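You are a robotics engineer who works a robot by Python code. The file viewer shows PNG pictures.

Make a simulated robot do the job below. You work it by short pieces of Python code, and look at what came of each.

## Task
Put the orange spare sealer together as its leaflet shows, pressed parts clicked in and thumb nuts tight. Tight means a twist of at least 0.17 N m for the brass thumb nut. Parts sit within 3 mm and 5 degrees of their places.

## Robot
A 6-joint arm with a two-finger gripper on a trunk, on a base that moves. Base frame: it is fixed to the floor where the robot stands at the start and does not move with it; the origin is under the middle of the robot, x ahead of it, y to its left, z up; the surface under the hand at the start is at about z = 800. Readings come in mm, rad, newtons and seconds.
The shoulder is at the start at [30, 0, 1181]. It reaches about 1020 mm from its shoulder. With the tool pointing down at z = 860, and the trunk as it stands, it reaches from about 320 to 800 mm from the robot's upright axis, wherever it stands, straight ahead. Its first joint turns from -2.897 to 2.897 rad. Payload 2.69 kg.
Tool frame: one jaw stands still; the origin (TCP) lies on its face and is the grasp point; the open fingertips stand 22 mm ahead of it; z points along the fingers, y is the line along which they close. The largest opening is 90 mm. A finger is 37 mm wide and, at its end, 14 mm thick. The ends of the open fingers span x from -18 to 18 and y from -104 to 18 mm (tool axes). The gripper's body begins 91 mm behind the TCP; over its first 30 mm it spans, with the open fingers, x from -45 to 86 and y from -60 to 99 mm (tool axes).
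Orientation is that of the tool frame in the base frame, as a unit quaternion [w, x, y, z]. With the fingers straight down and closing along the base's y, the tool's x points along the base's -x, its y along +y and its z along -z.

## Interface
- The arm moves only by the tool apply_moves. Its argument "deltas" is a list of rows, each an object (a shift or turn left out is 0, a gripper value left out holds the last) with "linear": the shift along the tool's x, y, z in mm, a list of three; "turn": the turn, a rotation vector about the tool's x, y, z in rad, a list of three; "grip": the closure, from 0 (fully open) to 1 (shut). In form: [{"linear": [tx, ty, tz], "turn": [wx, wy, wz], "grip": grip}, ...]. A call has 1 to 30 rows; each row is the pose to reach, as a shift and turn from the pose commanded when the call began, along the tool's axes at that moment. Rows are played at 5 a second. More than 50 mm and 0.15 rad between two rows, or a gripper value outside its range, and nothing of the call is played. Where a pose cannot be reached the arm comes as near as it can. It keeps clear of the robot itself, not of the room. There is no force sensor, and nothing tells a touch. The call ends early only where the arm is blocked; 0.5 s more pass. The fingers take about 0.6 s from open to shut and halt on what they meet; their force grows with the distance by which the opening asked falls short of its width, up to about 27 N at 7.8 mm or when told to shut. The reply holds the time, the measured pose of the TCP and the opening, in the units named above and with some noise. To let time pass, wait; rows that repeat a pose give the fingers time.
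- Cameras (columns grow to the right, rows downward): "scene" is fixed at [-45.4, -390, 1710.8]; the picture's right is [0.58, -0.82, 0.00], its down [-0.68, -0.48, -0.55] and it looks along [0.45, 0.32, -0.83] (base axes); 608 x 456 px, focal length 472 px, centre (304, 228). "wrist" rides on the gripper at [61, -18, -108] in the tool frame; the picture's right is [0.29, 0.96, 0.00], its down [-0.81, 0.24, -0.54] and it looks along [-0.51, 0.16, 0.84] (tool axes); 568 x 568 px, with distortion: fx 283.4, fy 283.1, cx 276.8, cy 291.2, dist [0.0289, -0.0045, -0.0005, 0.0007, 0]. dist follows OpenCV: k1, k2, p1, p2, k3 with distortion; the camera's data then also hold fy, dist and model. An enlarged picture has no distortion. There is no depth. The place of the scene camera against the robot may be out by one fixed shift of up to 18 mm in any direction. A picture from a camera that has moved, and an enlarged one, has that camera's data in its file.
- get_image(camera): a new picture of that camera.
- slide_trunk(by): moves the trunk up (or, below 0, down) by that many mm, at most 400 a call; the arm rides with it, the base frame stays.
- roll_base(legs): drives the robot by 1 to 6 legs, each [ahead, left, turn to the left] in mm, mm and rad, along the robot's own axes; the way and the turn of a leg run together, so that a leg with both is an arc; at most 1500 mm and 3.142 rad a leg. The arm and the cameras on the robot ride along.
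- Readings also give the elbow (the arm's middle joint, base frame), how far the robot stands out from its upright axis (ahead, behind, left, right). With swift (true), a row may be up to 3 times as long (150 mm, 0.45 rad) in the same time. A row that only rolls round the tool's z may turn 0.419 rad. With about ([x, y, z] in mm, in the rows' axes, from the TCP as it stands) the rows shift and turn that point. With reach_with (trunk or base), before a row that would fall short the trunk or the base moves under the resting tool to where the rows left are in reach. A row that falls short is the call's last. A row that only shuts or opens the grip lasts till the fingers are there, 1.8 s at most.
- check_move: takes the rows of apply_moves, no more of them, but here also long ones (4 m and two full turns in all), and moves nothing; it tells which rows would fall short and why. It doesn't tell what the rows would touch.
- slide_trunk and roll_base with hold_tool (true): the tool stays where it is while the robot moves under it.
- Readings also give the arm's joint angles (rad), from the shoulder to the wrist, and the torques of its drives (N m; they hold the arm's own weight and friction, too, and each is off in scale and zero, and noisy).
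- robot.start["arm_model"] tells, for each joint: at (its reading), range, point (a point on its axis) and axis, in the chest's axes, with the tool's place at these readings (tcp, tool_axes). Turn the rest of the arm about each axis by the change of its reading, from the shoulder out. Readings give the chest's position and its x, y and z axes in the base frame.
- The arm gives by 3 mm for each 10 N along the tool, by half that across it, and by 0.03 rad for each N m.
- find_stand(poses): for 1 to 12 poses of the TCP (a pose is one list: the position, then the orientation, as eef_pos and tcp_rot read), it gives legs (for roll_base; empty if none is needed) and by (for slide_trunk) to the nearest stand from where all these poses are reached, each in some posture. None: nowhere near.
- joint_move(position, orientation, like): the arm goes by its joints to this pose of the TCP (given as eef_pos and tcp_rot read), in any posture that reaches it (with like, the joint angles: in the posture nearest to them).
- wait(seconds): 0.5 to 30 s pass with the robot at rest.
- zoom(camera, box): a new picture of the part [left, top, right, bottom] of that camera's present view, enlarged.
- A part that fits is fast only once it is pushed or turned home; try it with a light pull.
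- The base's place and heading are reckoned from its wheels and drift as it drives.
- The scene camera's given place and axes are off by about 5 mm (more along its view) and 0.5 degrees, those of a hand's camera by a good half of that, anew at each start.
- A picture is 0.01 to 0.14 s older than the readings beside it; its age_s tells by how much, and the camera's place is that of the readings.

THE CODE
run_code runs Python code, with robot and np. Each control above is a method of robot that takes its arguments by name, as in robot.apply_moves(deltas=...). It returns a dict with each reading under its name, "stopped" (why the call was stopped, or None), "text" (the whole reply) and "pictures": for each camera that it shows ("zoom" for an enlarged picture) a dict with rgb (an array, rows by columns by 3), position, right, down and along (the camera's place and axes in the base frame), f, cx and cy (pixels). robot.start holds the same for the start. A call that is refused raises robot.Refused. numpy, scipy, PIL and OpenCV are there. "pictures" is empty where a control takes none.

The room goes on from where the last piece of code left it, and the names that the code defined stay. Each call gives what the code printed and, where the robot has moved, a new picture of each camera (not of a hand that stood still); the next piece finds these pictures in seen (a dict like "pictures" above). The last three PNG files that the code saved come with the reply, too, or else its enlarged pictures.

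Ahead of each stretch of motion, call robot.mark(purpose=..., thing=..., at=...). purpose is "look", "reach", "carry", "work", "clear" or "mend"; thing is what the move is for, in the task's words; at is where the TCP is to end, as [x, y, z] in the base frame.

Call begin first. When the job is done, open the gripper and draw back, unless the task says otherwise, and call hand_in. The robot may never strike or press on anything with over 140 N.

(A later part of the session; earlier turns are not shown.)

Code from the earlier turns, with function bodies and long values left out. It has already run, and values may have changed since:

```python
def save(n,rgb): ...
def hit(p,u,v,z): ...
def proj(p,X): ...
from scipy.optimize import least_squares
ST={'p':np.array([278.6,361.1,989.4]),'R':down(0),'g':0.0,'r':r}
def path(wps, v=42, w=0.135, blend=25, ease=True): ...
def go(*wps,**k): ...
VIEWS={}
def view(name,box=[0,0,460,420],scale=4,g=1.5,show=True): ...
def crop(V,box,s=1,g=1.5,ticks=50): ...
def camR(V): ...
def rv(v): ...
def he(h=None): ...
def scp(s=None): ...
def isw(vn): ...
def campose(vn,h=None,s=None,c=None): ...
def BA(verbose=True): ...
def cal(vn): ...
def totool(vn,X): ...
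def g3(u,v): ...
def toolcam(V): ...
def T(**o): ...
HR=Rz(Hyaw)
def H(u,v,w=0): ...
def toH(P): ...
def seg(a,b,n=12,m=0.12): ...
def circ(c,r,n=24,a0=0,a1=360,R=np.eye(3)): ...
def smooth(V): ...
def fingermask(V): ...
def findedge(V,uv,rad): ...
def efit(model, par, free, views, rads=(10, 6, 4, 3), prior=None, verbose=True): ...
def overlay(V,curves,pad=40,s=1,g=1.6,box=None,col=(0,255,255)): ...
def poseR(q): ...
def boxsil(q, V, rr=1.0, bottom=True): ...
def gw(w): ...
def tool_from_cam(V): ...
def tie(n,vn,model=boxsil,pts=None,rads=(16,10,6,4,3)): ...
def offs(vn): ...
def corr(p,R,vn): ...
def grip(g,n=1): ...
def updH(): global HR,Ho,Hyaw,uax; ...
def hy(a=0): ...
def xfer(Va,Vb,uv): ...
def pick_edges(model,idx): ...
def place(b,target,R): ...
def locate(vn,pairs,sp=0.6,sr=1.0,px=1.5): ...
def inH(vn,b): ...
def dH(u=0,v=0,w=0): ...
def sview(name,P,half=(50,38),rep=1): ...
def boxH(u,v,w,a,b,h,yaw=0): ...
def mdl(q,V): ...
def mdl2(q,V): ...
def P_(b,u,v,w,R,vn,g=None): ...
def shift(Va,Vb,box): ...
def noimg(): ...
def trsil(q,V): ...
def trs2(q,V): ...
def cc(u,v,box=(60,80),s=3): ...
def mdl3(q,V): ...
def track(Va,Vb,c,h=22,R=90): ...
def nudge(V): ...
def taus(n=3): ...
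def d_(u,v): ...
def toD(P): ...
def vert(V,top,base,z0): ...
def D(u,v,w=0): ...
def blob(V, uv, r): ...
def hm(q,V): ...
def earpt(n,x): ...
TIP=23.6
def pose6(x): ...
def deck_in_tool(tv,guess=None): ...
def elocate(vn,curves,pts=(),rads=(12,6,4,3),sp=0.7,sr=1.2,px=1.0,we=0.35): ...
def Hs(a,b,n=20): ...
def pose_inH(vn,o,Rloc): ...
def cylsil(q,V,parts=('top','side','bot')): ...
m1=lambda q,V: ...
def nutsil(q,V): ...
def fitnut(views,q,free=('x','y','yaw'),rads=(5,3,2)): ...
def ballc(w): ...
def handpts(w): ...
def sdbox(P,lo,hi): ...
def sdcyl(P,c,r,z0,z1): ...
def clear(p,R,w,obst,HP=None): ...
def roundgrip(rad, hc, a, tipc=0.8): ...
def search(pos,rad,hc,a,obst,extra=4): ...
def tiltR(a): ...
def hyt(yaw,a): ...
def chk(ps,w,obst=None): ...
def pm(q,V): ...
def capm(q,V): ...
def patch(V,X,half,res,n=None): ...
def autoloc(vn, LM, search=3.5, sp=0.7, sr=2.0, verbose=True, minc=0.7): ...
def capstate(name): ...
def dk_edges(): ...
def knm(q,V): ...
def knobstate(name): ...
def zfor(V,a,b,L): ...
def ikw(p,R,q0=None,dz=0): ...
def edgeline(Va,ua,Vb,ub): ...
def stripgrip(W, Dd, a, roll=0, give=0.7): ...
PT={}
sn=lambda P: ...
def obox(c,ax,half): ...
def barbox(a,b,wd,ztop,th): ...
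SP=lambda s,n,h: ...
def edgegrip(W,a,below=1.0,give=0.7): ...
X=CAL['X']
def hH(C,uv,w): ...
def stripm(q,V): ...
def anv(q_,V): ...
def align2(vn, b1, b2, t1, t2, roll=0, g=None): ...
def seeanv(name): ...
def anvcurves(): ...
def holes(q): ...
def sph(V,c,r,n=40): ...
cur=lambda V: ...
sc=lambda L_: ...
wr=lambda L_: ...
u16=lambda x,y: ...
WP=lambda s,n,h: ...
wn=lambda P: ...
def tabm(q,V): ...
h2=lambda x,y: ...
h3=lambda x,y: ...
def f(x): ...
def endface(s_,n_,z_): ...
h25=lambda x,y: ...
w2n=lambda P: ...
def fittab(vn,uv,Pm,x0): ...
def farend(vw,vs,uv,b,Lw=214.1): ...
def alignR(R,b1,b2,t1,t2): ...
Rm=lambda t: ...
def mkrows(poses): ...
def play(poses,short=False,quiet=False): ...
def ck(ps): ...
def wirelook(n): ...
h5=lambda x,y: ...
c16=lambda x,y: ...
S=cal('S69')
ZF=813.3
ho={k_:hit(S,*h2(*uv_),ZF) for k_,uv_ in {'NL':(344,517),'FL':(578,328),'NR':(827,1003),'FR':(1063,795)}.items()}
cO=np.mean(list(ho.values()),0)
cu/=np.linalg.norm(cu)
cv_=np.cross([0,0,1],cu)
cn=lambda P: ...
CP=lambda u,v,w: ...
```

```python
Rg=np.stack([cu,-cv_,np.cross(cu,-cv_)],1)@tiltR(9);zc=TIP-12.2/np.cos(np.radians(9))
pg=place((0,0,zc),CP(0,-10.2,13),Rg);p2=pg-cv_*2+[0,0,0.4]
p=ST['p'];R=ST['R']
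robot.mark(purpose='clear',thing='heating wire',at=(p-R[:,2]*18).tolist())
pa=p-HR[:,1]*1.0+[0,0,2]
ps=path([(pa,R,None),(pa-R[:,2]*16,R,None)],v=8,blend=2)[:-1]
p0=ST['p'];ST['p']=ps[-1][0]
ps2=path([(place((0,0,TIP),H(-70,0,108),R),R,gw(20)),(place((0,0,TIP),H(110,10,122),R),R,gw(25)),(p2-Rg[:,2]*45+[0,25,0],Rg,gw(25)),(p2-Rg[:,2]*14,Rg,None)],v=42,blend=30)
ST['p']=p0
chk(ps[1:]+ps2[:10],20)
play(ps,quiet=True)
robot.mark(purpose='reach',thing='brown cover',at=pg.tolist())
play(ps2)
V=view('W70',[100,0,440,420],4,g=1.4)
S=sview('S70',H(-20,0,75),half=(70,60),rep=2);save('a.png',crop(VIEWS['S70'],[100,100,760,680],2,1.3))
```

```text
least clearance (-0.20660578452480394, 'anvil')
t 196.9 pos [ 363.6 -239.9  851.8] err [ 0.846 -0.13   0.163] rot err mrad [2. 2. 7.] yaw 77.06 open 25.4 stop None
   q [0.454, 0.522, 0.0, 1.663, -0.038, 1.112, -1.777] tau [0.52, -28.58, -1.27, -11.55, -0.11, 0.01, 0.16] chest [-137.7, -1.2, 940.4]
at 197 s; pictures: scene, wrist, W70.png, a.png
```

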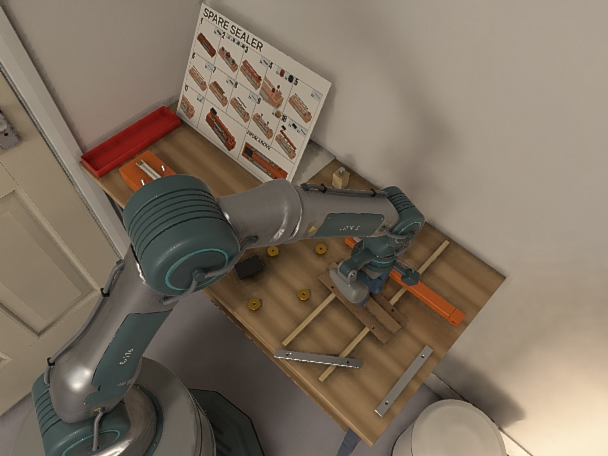

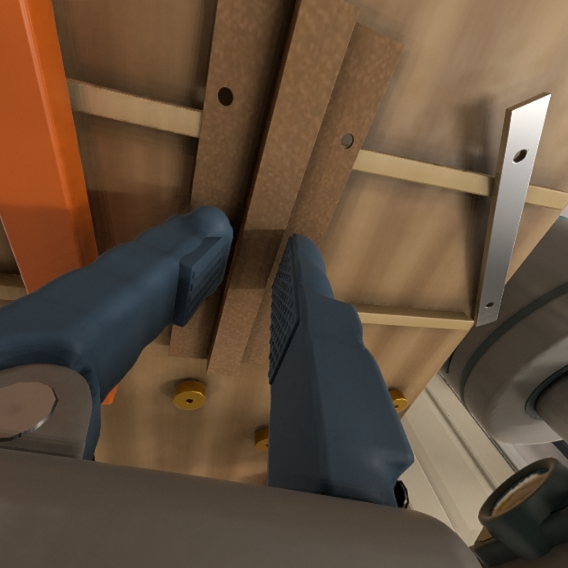

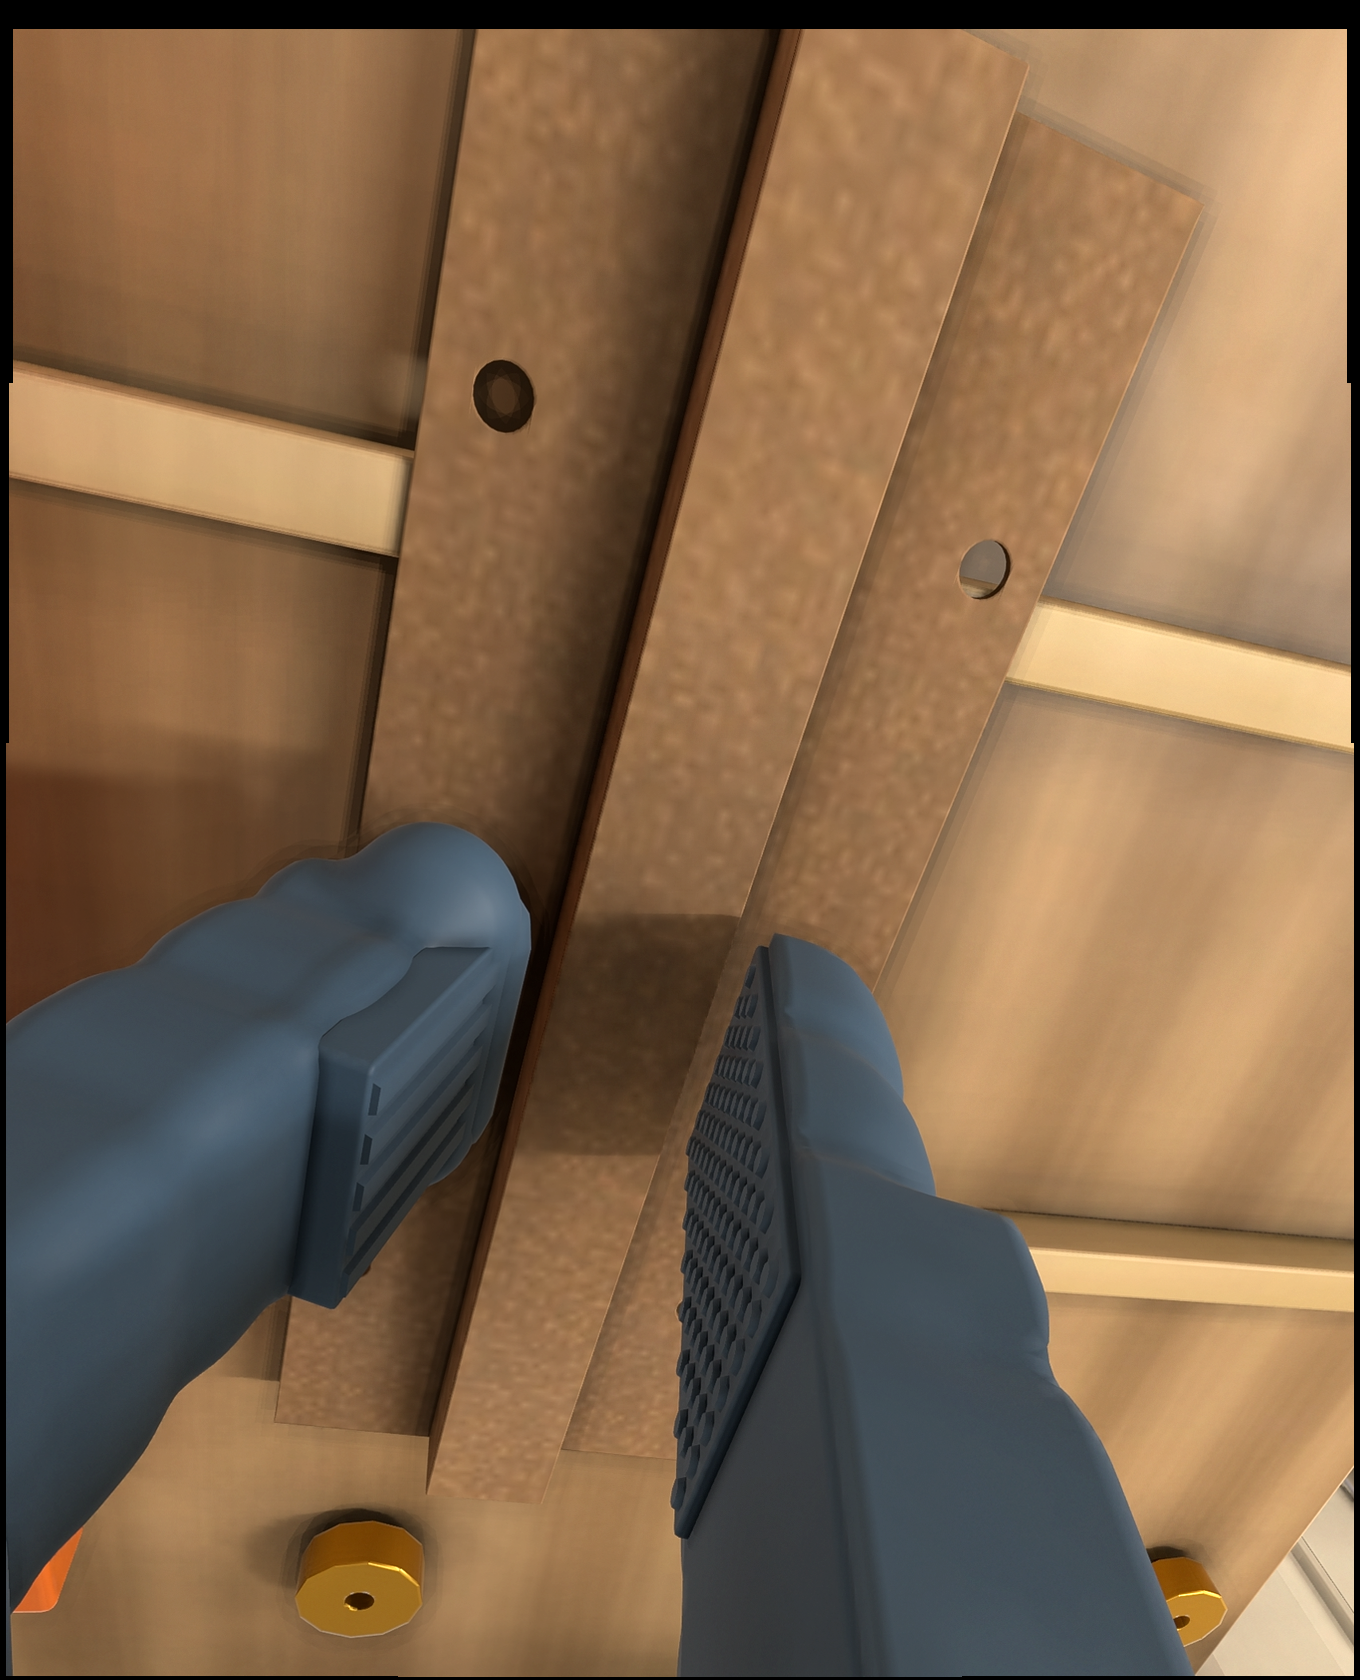

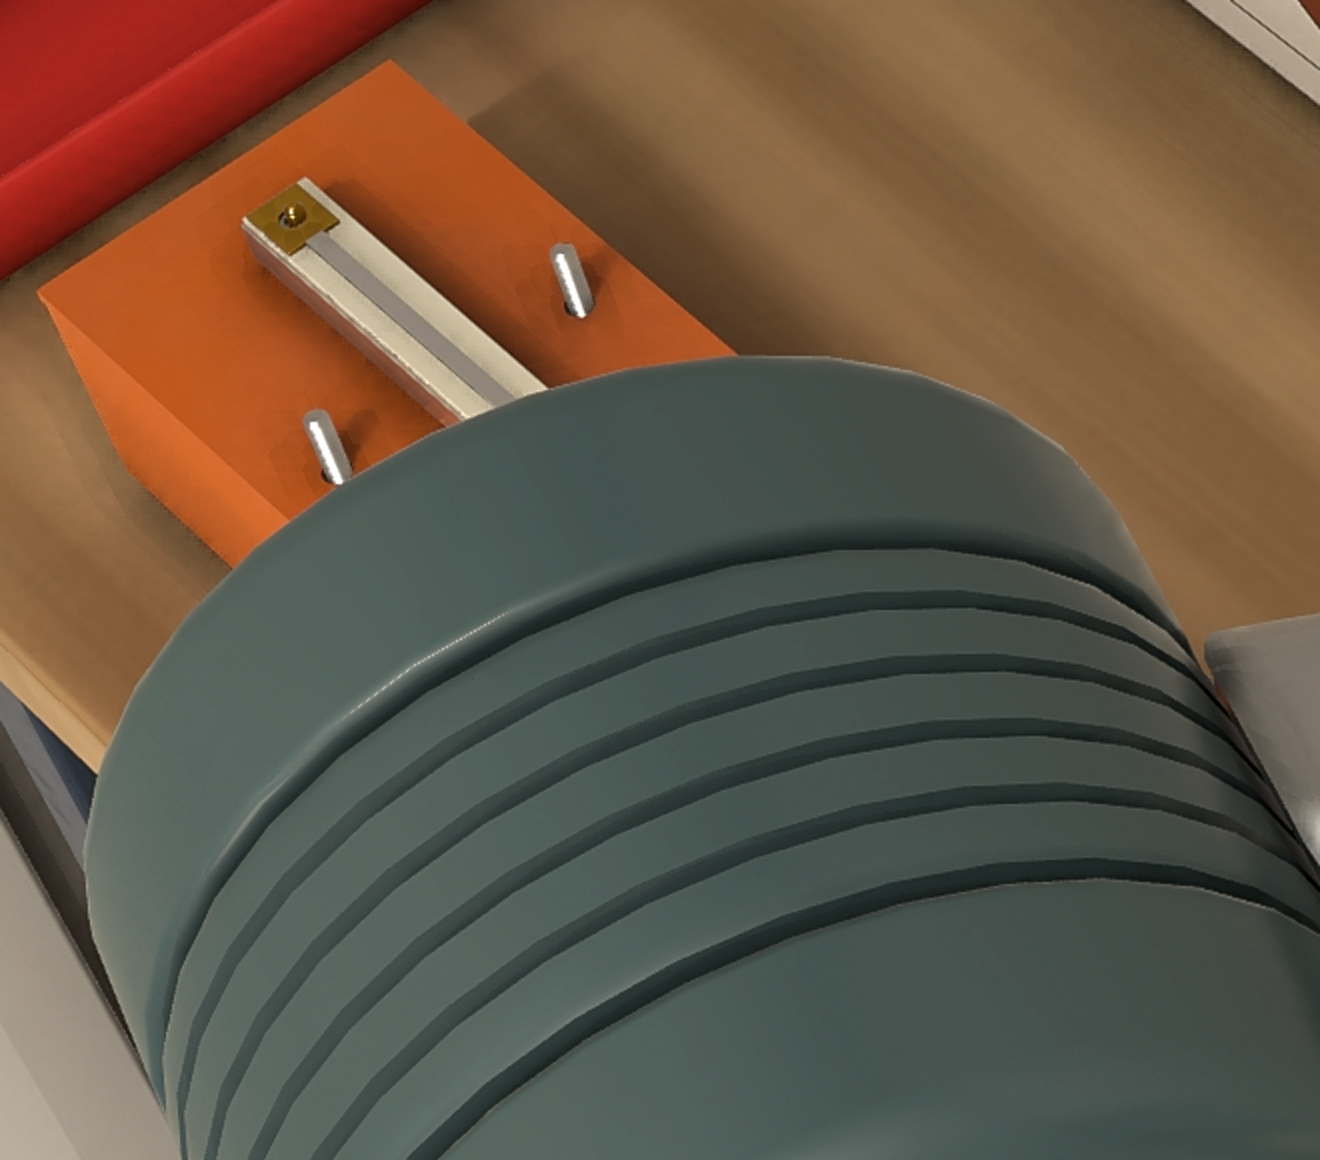

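```python
locate('W70',[(CP(60,29,0),(504,396)),(CP(60,-29,0),(985,569)),(CP(98,-37,0),(1203,207)),(CP(-98,37,0),(275,1422))],sp=0.8,sr=1.5)
C=cal('W70');print([cn(hit(C,*uv_,ZF+13)) for uv_ in [(1029,68),(800,32),(580,900),(428,1492),(543,1503),(740,915)]],offs('W70')[0])
pa,Ra=corr(pg-cv_*1.6+[0,0,0.5],Rg,'W70');pb,_=corr(pg+cv_*0.6,Rg,'W70')
go((pa,Ra,gw(24.5)),(pb,Ra,gw(24.5)),v=6,blend=1)
grip(gw(15.3))
V=view('W71',[100,0,440,420],4,g=1.4)
```

```text
view corr [-0.472  0.23   1.407 -0.238  0.203 -0.903] res px [ 1.   0.6 -0.5  1.1  0.5 -1.2 -1.3 -0.2]
[array([ 97.8, -10.1,  13. ]), array([93.2, 10.4, 13. ]), array([12.7, 10. , 13. ]), array([-97.5,   9.8,  13. ]), array([-98. , -10.4,  13. ]), array([15.6, -9.9, 13. ])] [0.678 0.451 2.149]
t 198.3 pos [ 362.7 -240.9  835. ] err [ 0.225 -0.583 -0.261] rot err mrad [-0.  5.  3.] yaw 76.46 open 25.4 stop None
   q [0.456, 0.538, 0.0, 1.688, -0.042, 1.066, -1.766] tau [0.23, -27.1, -1.69, -11.14, 0.05, 0.01, 0.07] chest [-137.7, -1.2, 940.4]
t 198.9 pos [ 363.1 -241.2  835.4] err [ 0.625 -0.883  0.139] rot err mrad [ 7. -2.  3.] yaw 76.50 open 20.0 stop None
at 199 s; pictures: scene, wrist, W71.png
```

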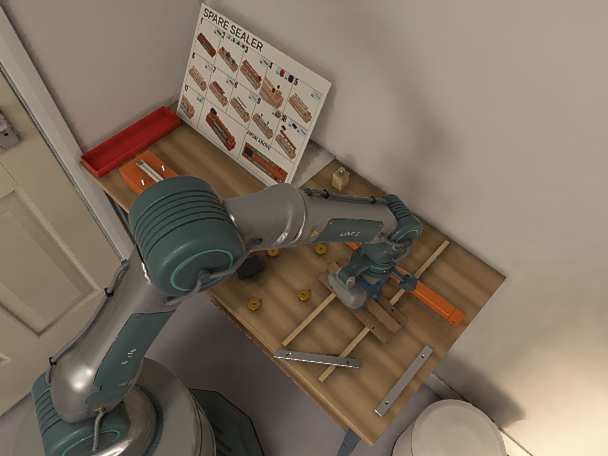

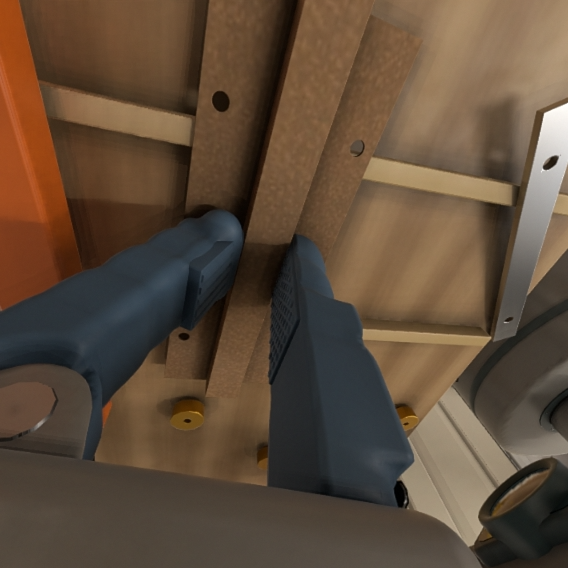

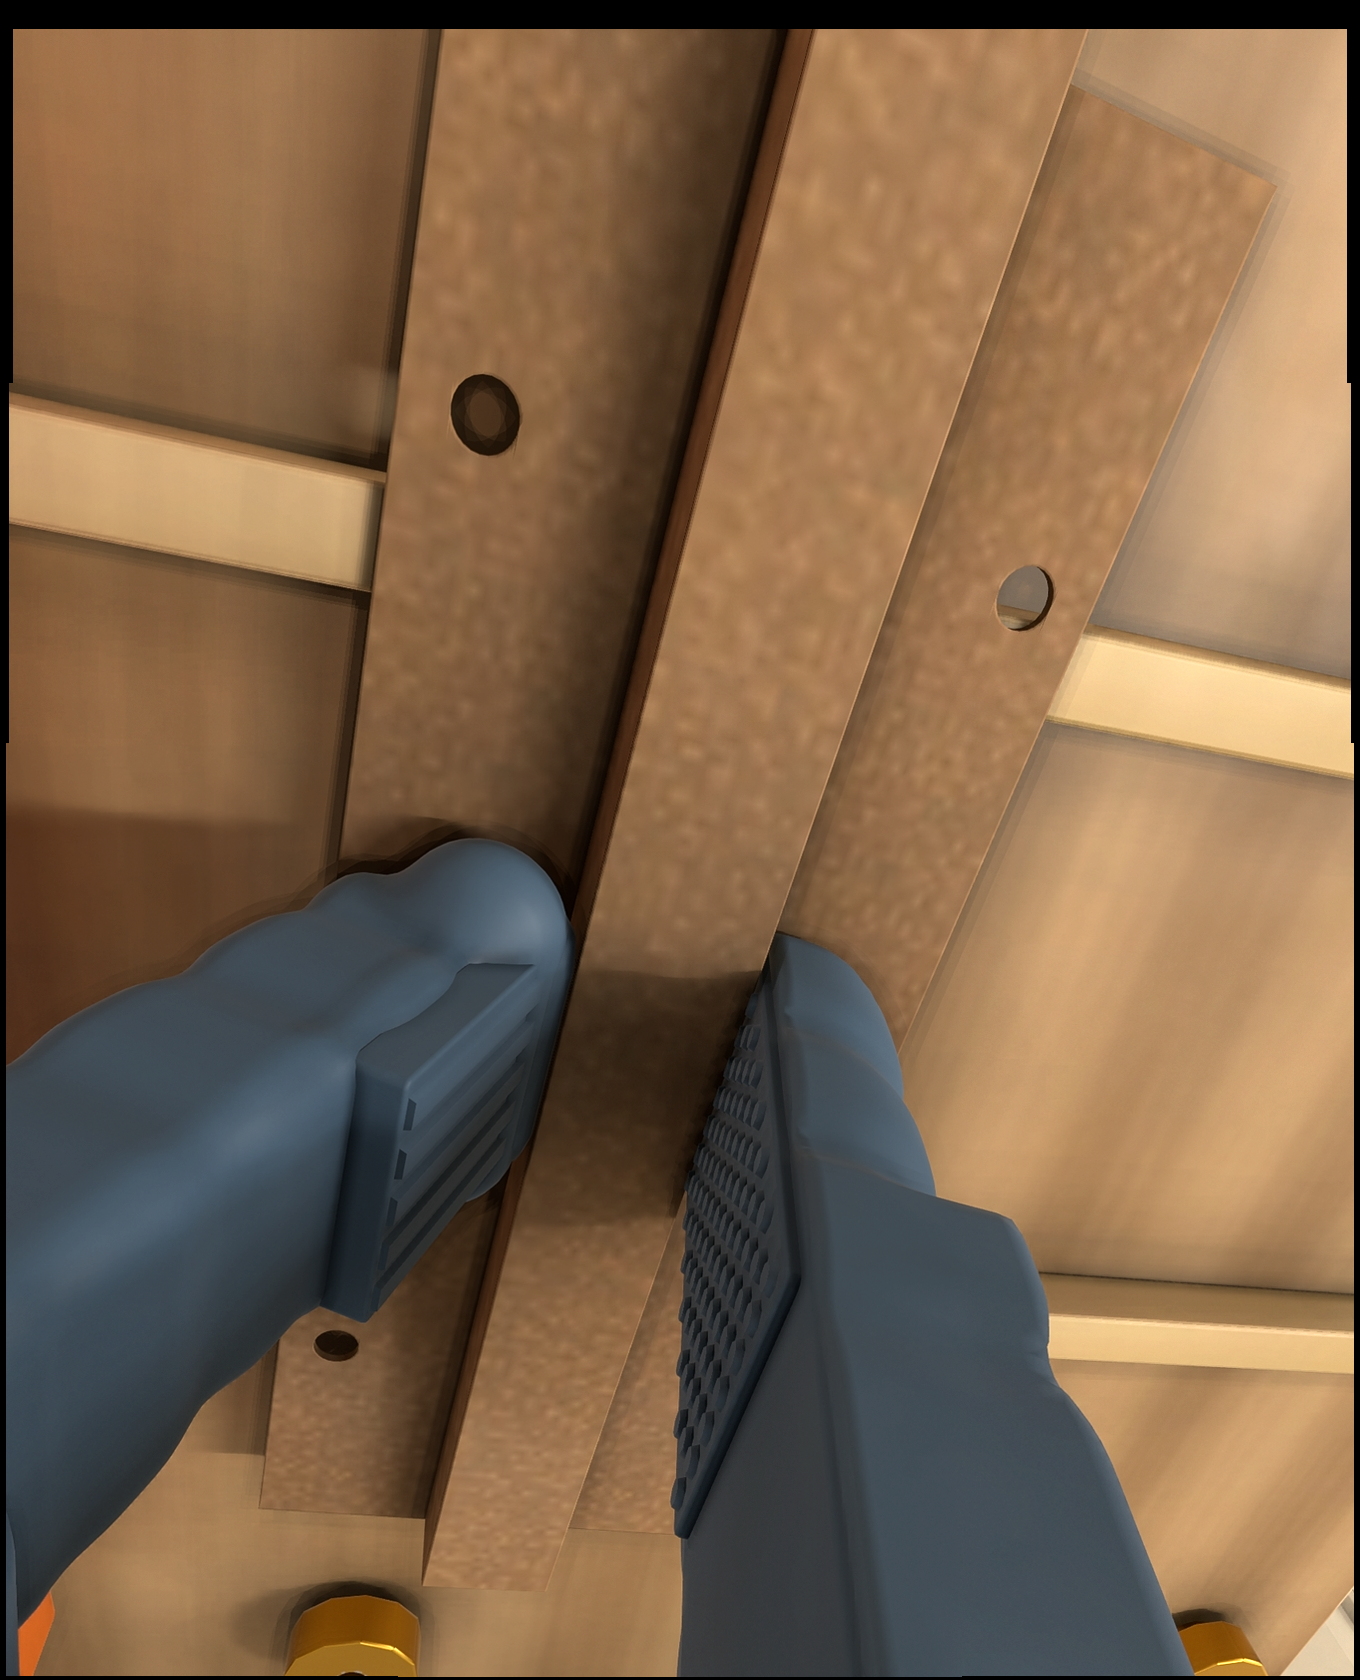

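```python
def pnp(vn,Pm,uv,R0,o0):
    Vt=toolcam(VIEWS[vn]);Pm=np.array(Pm,float);uv=np.array(uv,float)
    s=least_squares(lambda x:(proj(Vt,x[:3]+Pm@(rv(x[3:]/1000)@R0).T)-uv).ravel(),np.r_[o0,0,0,0],loss='soft_l1',f_scale=1.5)
    print('pnp',s.x.round(2),'res',s.fun.round(1));return s.x[:3],rv(s.x[3:]/1000)@R0
Rcov0=Rg.T@np.stack([cu,cv_,[0,0,1]],1)
CM=[(60,29,0),(60,-29,0),(-60,29,0),(98,-37,0),(-98,37,0),(-98,10.2,13),(-98,-10.2,13)]
oC,RC=pnp('W71',CM,[(486,415),(1025,598),(336,1346),(1277,186),(260,1509),(423,1585),(546,1591)],Rcov0,Rg.T@(cO-pg))
print(Rg.T@(cO-pg))
Rc=HR@RC.T
tgt=place(oC,H(-20,0,64.8),Rc);robot.mark(purpose='carry',thing='brown cover',at=tgt.tolist())
p=ST['p'];R=ST['R']
wps=[(p+[0,0,14],R,None),(place(oC,H(290,45,118),Rc),Rc,None),(place(oC,H(15,2,120),Rc),Rc,None),(place(oC,H(-20,0,88),Rc),Rc,None)]
ps=path(wps,v=38,blend=22)
for p_,R_,g_ in ps: print(toH(p_+R_@oC).round(0),end=' ')
play(ps)
V=view('W72',[100,0,440,420],4,g=1.4)
S=sview('S72',H(20,0,75),half=(55,45),rep=2);save('a.png',crop(VIEWS['S72'],[0,0,660,540],2,1.4))
```

```text
pnp [ -0.6  -12.02  21.42   9.3    6.56  -6.44] res [ 0.   0.2 -0.   0.1  0.9 -0.  -0.  -0.2 -0.9 -0.2 -1.   0.3  1.  -0.3]
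[ -0.    -12.108  22.492]
[459. 119.  25.] [433. 107.  42.] [402.  94.  58.] [371.  80.  75.] [339.  67.  92.] [308.  53. 108.] [275.  43. 118.] [237.  37. 118.] [200.  31. 119.] [163.  25. 119.] [126.  19. 119.] [ 89.  14. 119.] [ 52.   8. 120.] [ 16.   3. 116.] [-11.   1.  96.] [-20.   0.  88.] t 203.3 pos [309.  249.7 910.1] err [-1.231 -0.628 -0.036] rot err mrad [ 3.  4. -0.] yaw 81.81 open 19.4 stop None
   q [-0.485, 0.349, 0.0, 1.772, 0.113, 1.152, -0.993] tau [0.54, -24.34, -1.66, -12.35, 0.06, 0.16, 0.11] chest [-138.2, 0.2, 940.5]
at 203 s; pictures: scene, wrist, W72.png, a.png
```

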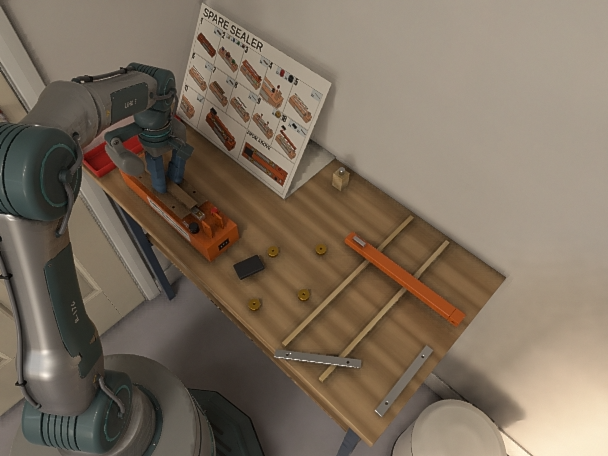

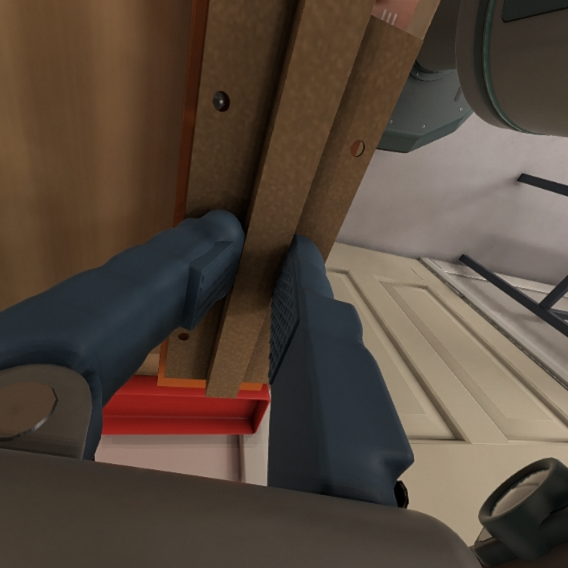

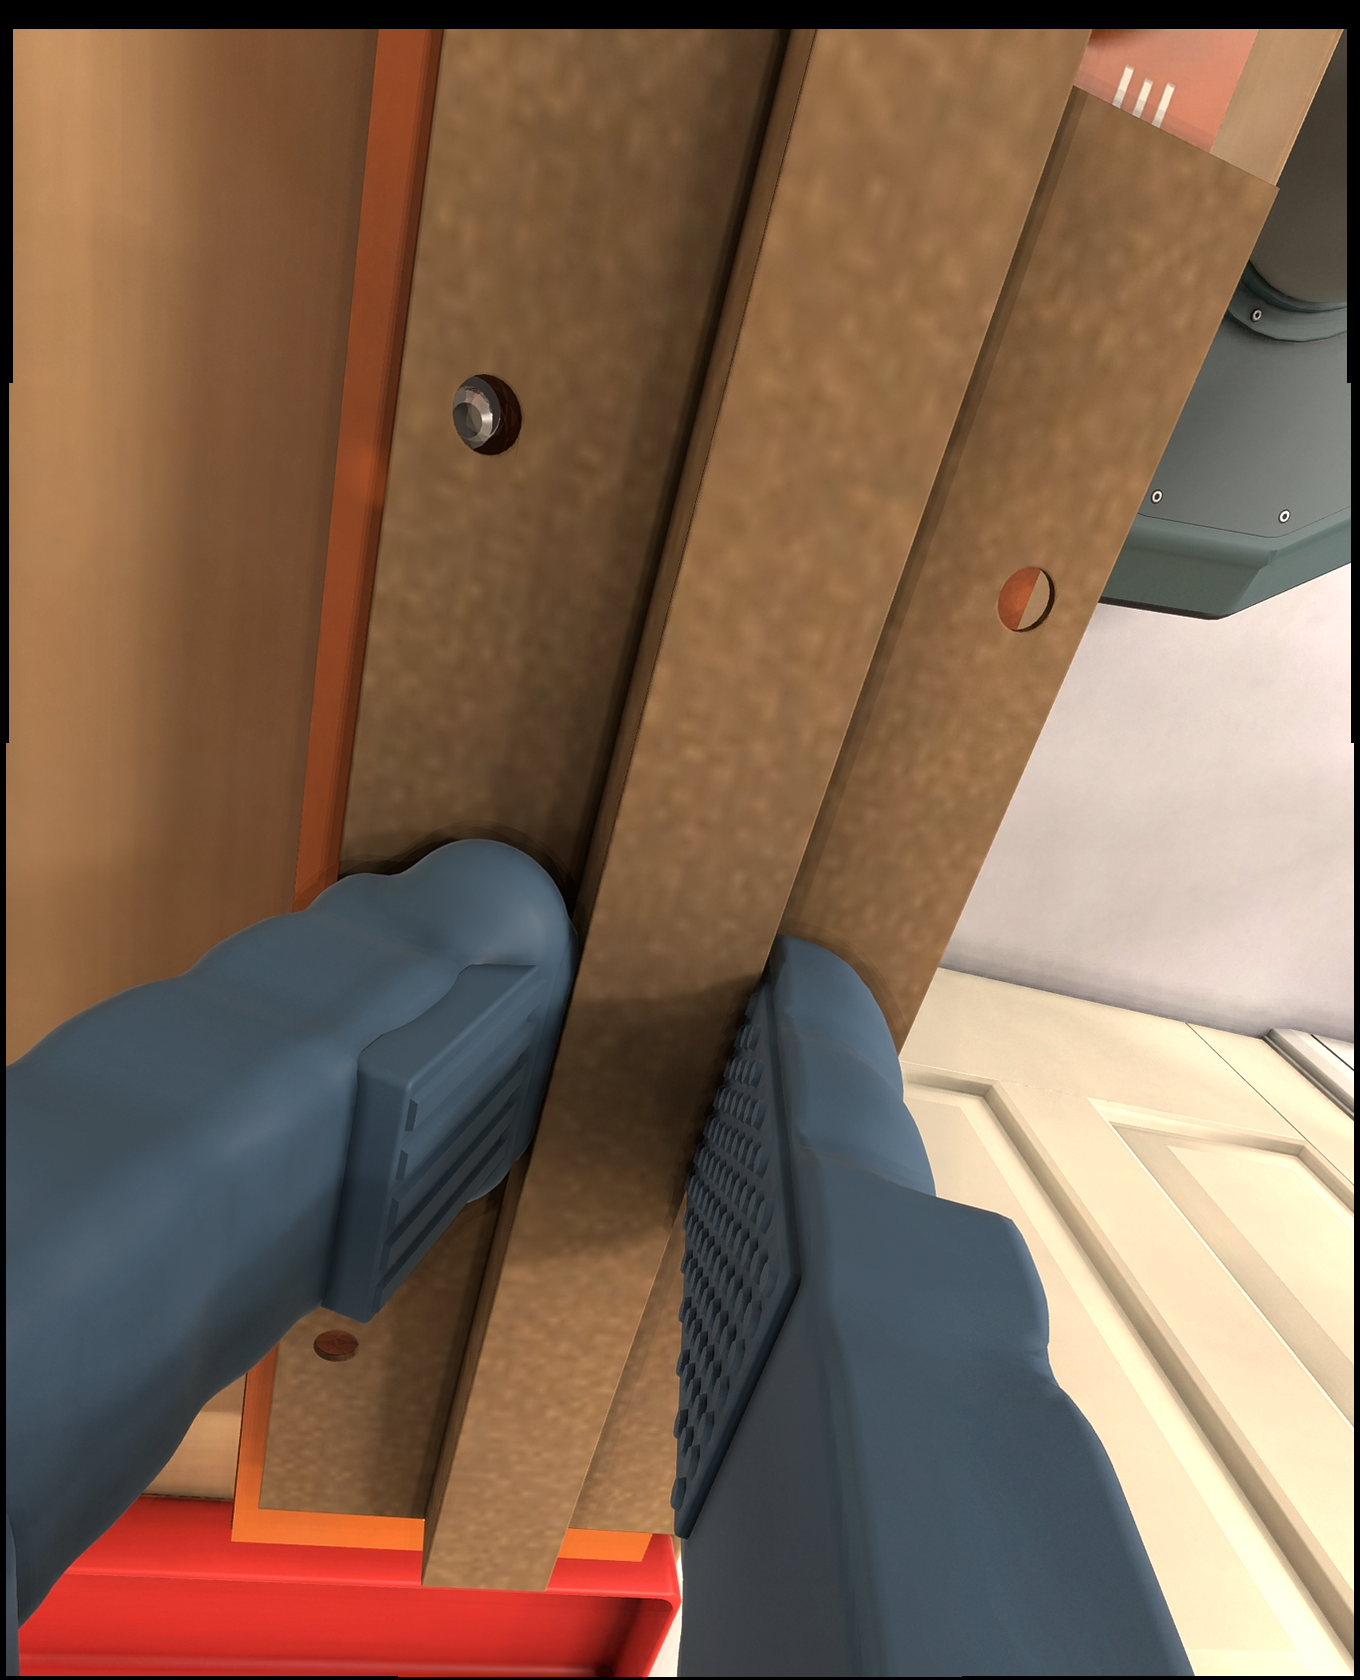

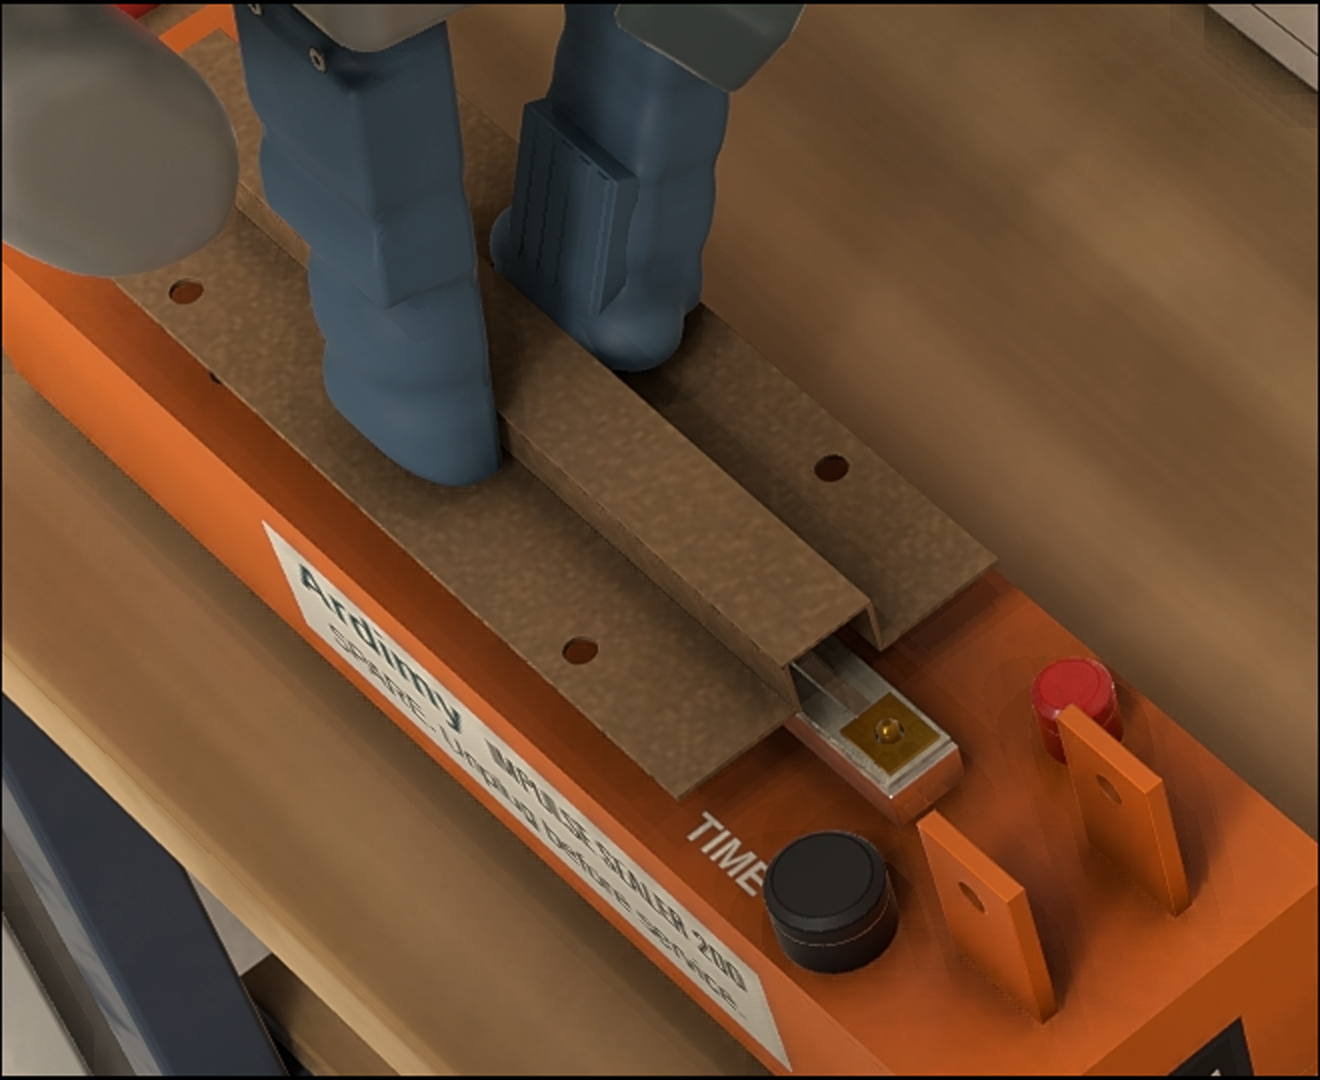

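```python
dv=lambda u:0.28+(u-86.75)*0.0075
DP=lambda u,v,w:H(u-0.15-0.0075*v,v+dv(u),w)
def covloc(vn,stud,fl,nl):
    locate(vn,[(H(40,29,79),stud)]*2+[(DP(-160,42.5,63.3),fl),(DP(-160,-42.5,63.3),nl)],sp=1.2,sr=2)
    for h_ in [(60,29,0),(60,-29,0),(-60,29,0),(-60,-29,0)]: print(h_,inH(vn,oC+RC@h_).round(2))
    print(offs(vn)[0])
covloc('W72',(469,419),(232,1540),(643,1562))
C=cal('W72');print(proj(C,X['tE1']),proj(C,X['tE2']),[hH(C,uv_,60) for uv_ in [(378,30),(293,912)]],[hH(C,uv_,63.3) for uv_ in [(1258,30),(1210,152),(1040,570)]])
S=cal('S72');S5=cal('S65')
for st,uv5,uv2 in (((40,-29),(573,659),(579.5,651)),((40,29),(822,477),(831,468)),((-80,-29),(180,303),(186,292))):
    off=np.array(h2(*uv5))-proj(S5,H(*st,79));w_=inH('W72',oC+RC@[st[0]+20,st[1],0])[2]
    print(st,off.round(1),hH(S,np.array(h2(*uv2))-off,w_))
```

```text
view corr [-0.822 -0.553  0.805  0.275 -0.575  2.836] res px [-0.2 -0.2 -0.2 -0.2  1.7  2.  -0.5 -1.1]
(60, 29, 0) [41.14 27.45 88.83]
(60, -29, 0) [ 41.16 -30.55  88.9 ]
(-60, 29, 0) [-78.86  27.42  89.1 ]
(-60, -29, 0) [-78.84 -30.58  89.18]
[-1.681 -0.987  1.01 ]
[1165.848   94.866] [1118.941   73.817] [array([68.07, 43.  , 60.  ]), array([-25.01,  42.39,  60.  ])] [array([ 95.75, -42.49,  63.3 ]), array([ 85.82, -42.67,  63.3 ]), array([ 43.72, -42.7 ,  63.3 ])]
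(40, -29) [ 0.7 -1.4] [ 41.4  -31.34  88.9 ]
(40, 29) [ 1.1 -1.4] [41.37 26.63 88.83]
(-80, -29) [ 0.6 -2. ] [-78.16 -31.03  89.18]
at 203 s; pictures: none, as the robot has not moved
```

```python
go(P_(oC,-20.05,0.15,82.3,Rc,'W72'),v=5)
V=view('W73',[100,0,440,420],4,g=1.4)
S=sview('S73',H(20,0,75),half=(55,45),rep=2);save('a.png',crop(VIEWS['S73'],[0,0,660,540],2,1.4))
```

```text
t 204.3 pos [310.9 250.4 904.1] err [-1.167 -0.944  0.674] rot err mrad [5. 5. 0.] yaw 81.81 open 19.4 stop None
   q [-0.485, 0.361, 0.0, 1.773, 0.115, 1.14, -0.995] tau [0.51, -25.18, -1.15, -11.19, 0.07, 0.04, 0.09] chest [-138.2, 0.3, 940.5]
at 204 s; pictures: scene, wrist, W73.png, a.png
```

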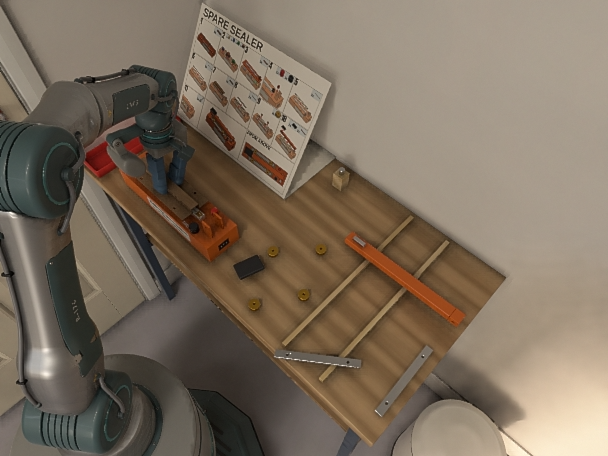

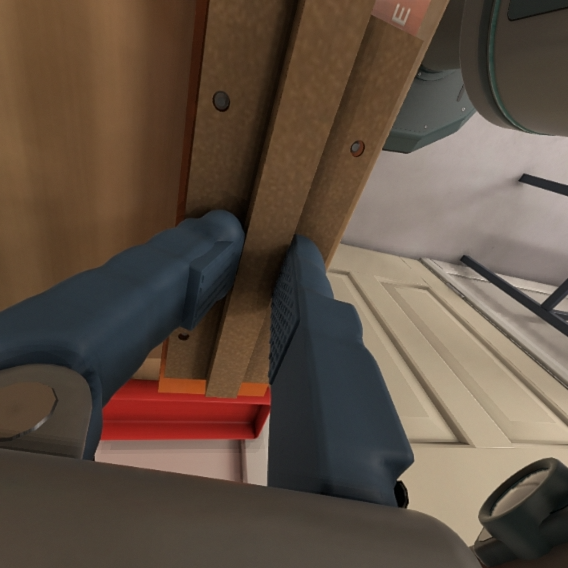

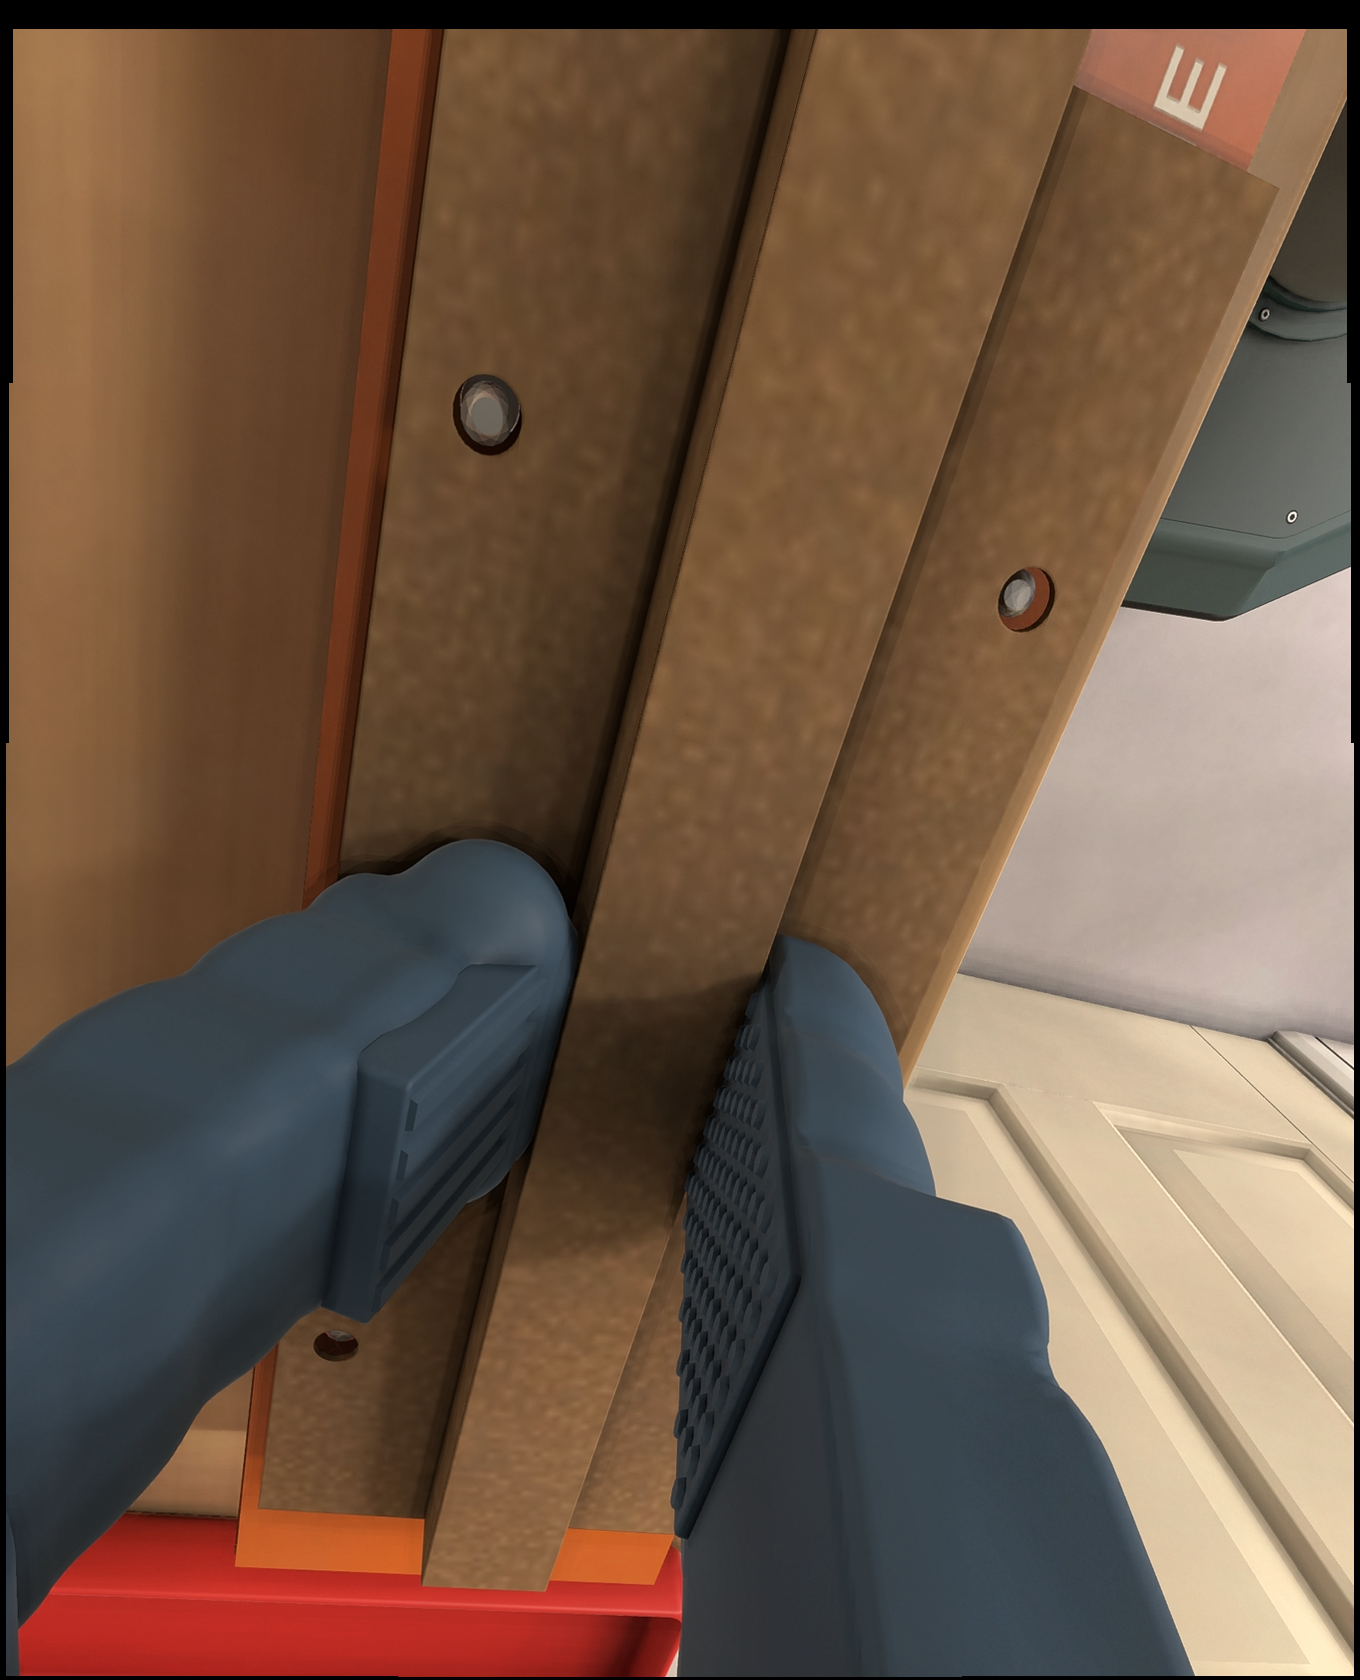

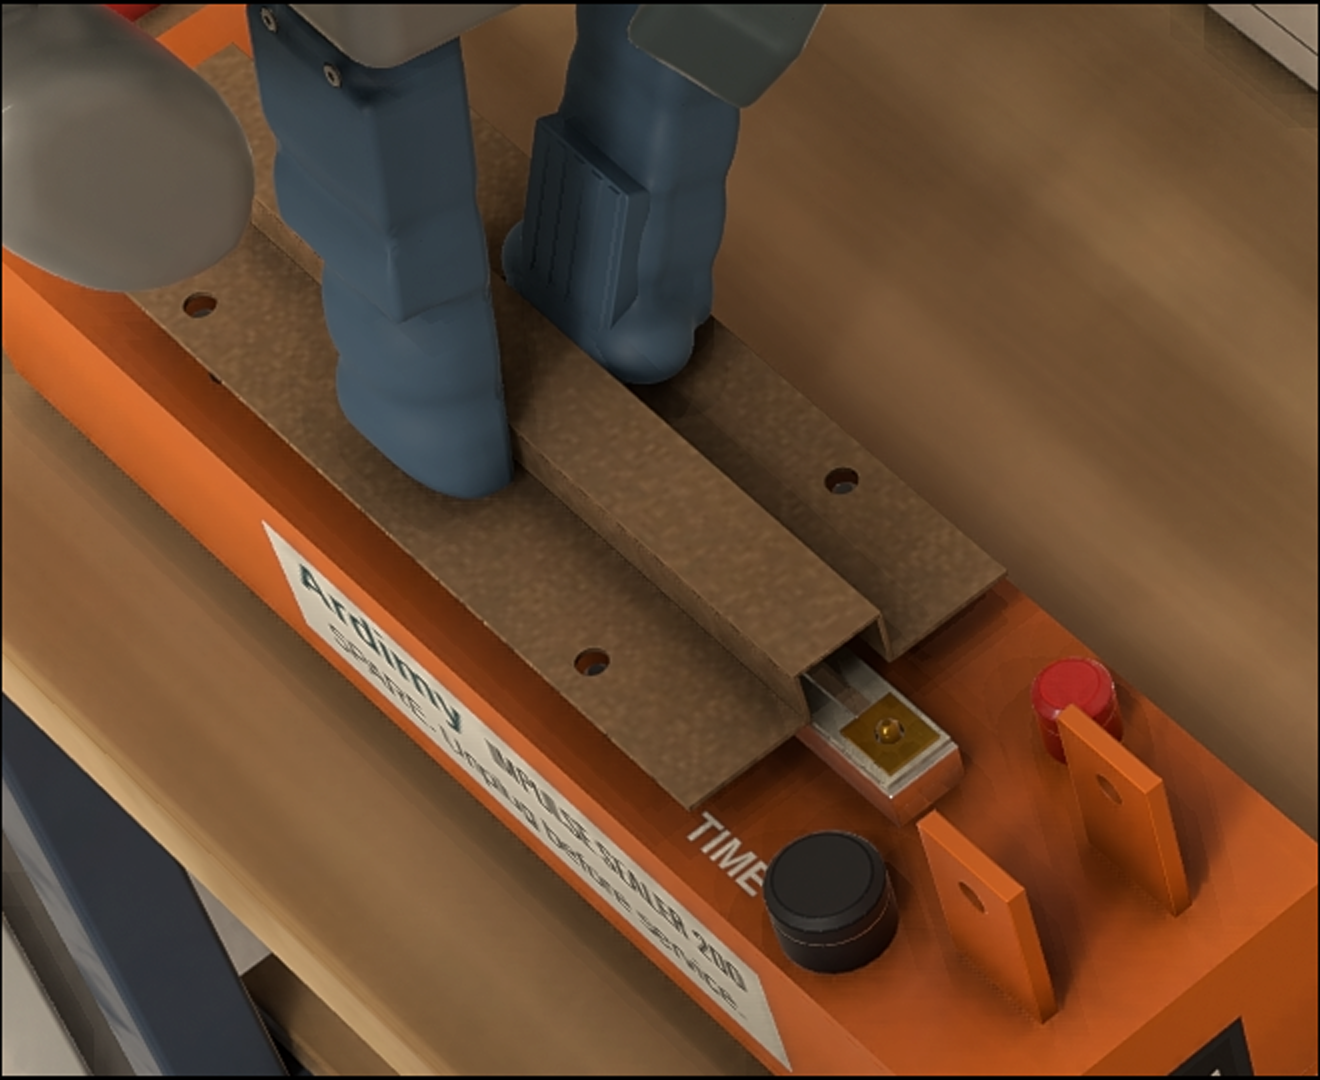

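```python
oC,RC=pnp('W73',CM,[(487.5,415),(1026.5,599),(336,1346),(1279,188),(260,1509),(423,1585),(546,1591)],RC,oC)
locate('W73',[(H(40,29,79),(485,414))]*2+[(H(40,-29,79),(1016,597))]*2+[(DP(-160,42.5,63.3),(235,1566)),(DP(-160,-42.5,63.3),(654,1584))],sp=1.2,sr=2)
for h_ in [(60,29,0),(60,-29,0),(-60,29,0),(-60,-29,0)]: print(h_,inH('W73',oC+RC@h_).round(2))
Rc=HR@RC.T
go(P_(oC,-20,0,77,Rc,'W73'),P_(oC,-20,0,65.3,Rc,'W73'),v=4)
V=view('W74',[100,0,440,420],4,g=1.4)
```

```text
pnp [ -0.61 -11.93  21.38   1.     0.41   1.37] res [ 0.4  0.6 -0.2  0.1  1.   0.  -0.1 -0.6 -1.2 -0.3 -1.1  0.3  0.8 -0.3]
view corr [-0.776 -0.974 -0.629  3.734 -1.309  2.439] res px [ 0.7  0.9  0.7  0.9 -0.6 -1.9 -0.6 -1.9  0.4  1.8 -0.8  0.4]
(60, 29, 0) [40.11 28.81 81.55]
(60, -29, 0) [ 40.08 -29.19  81.63]
(-60, 29, 0) [-79.89  28.86  82.14]
(-60, -29, 0) [-79.92 -29.14  82.22]
t 205.7 pos [310.9 251.  887.3] err [-1.326 -0.528  0.467] rot err mrad [2. 1. 2.] yaw 81.86 open 19.4 stop None
   q [-0.49, 0.382, 0.0, 1.789, 0.106, 1.103, -0.991] tau [0.4, -25.51, -1.63, -11.64, 0.14, -0.05, 0.19] chest [-138.1, 0.4, 940.4]
at 206 s; pictures: scene, wrist, W74.png
```

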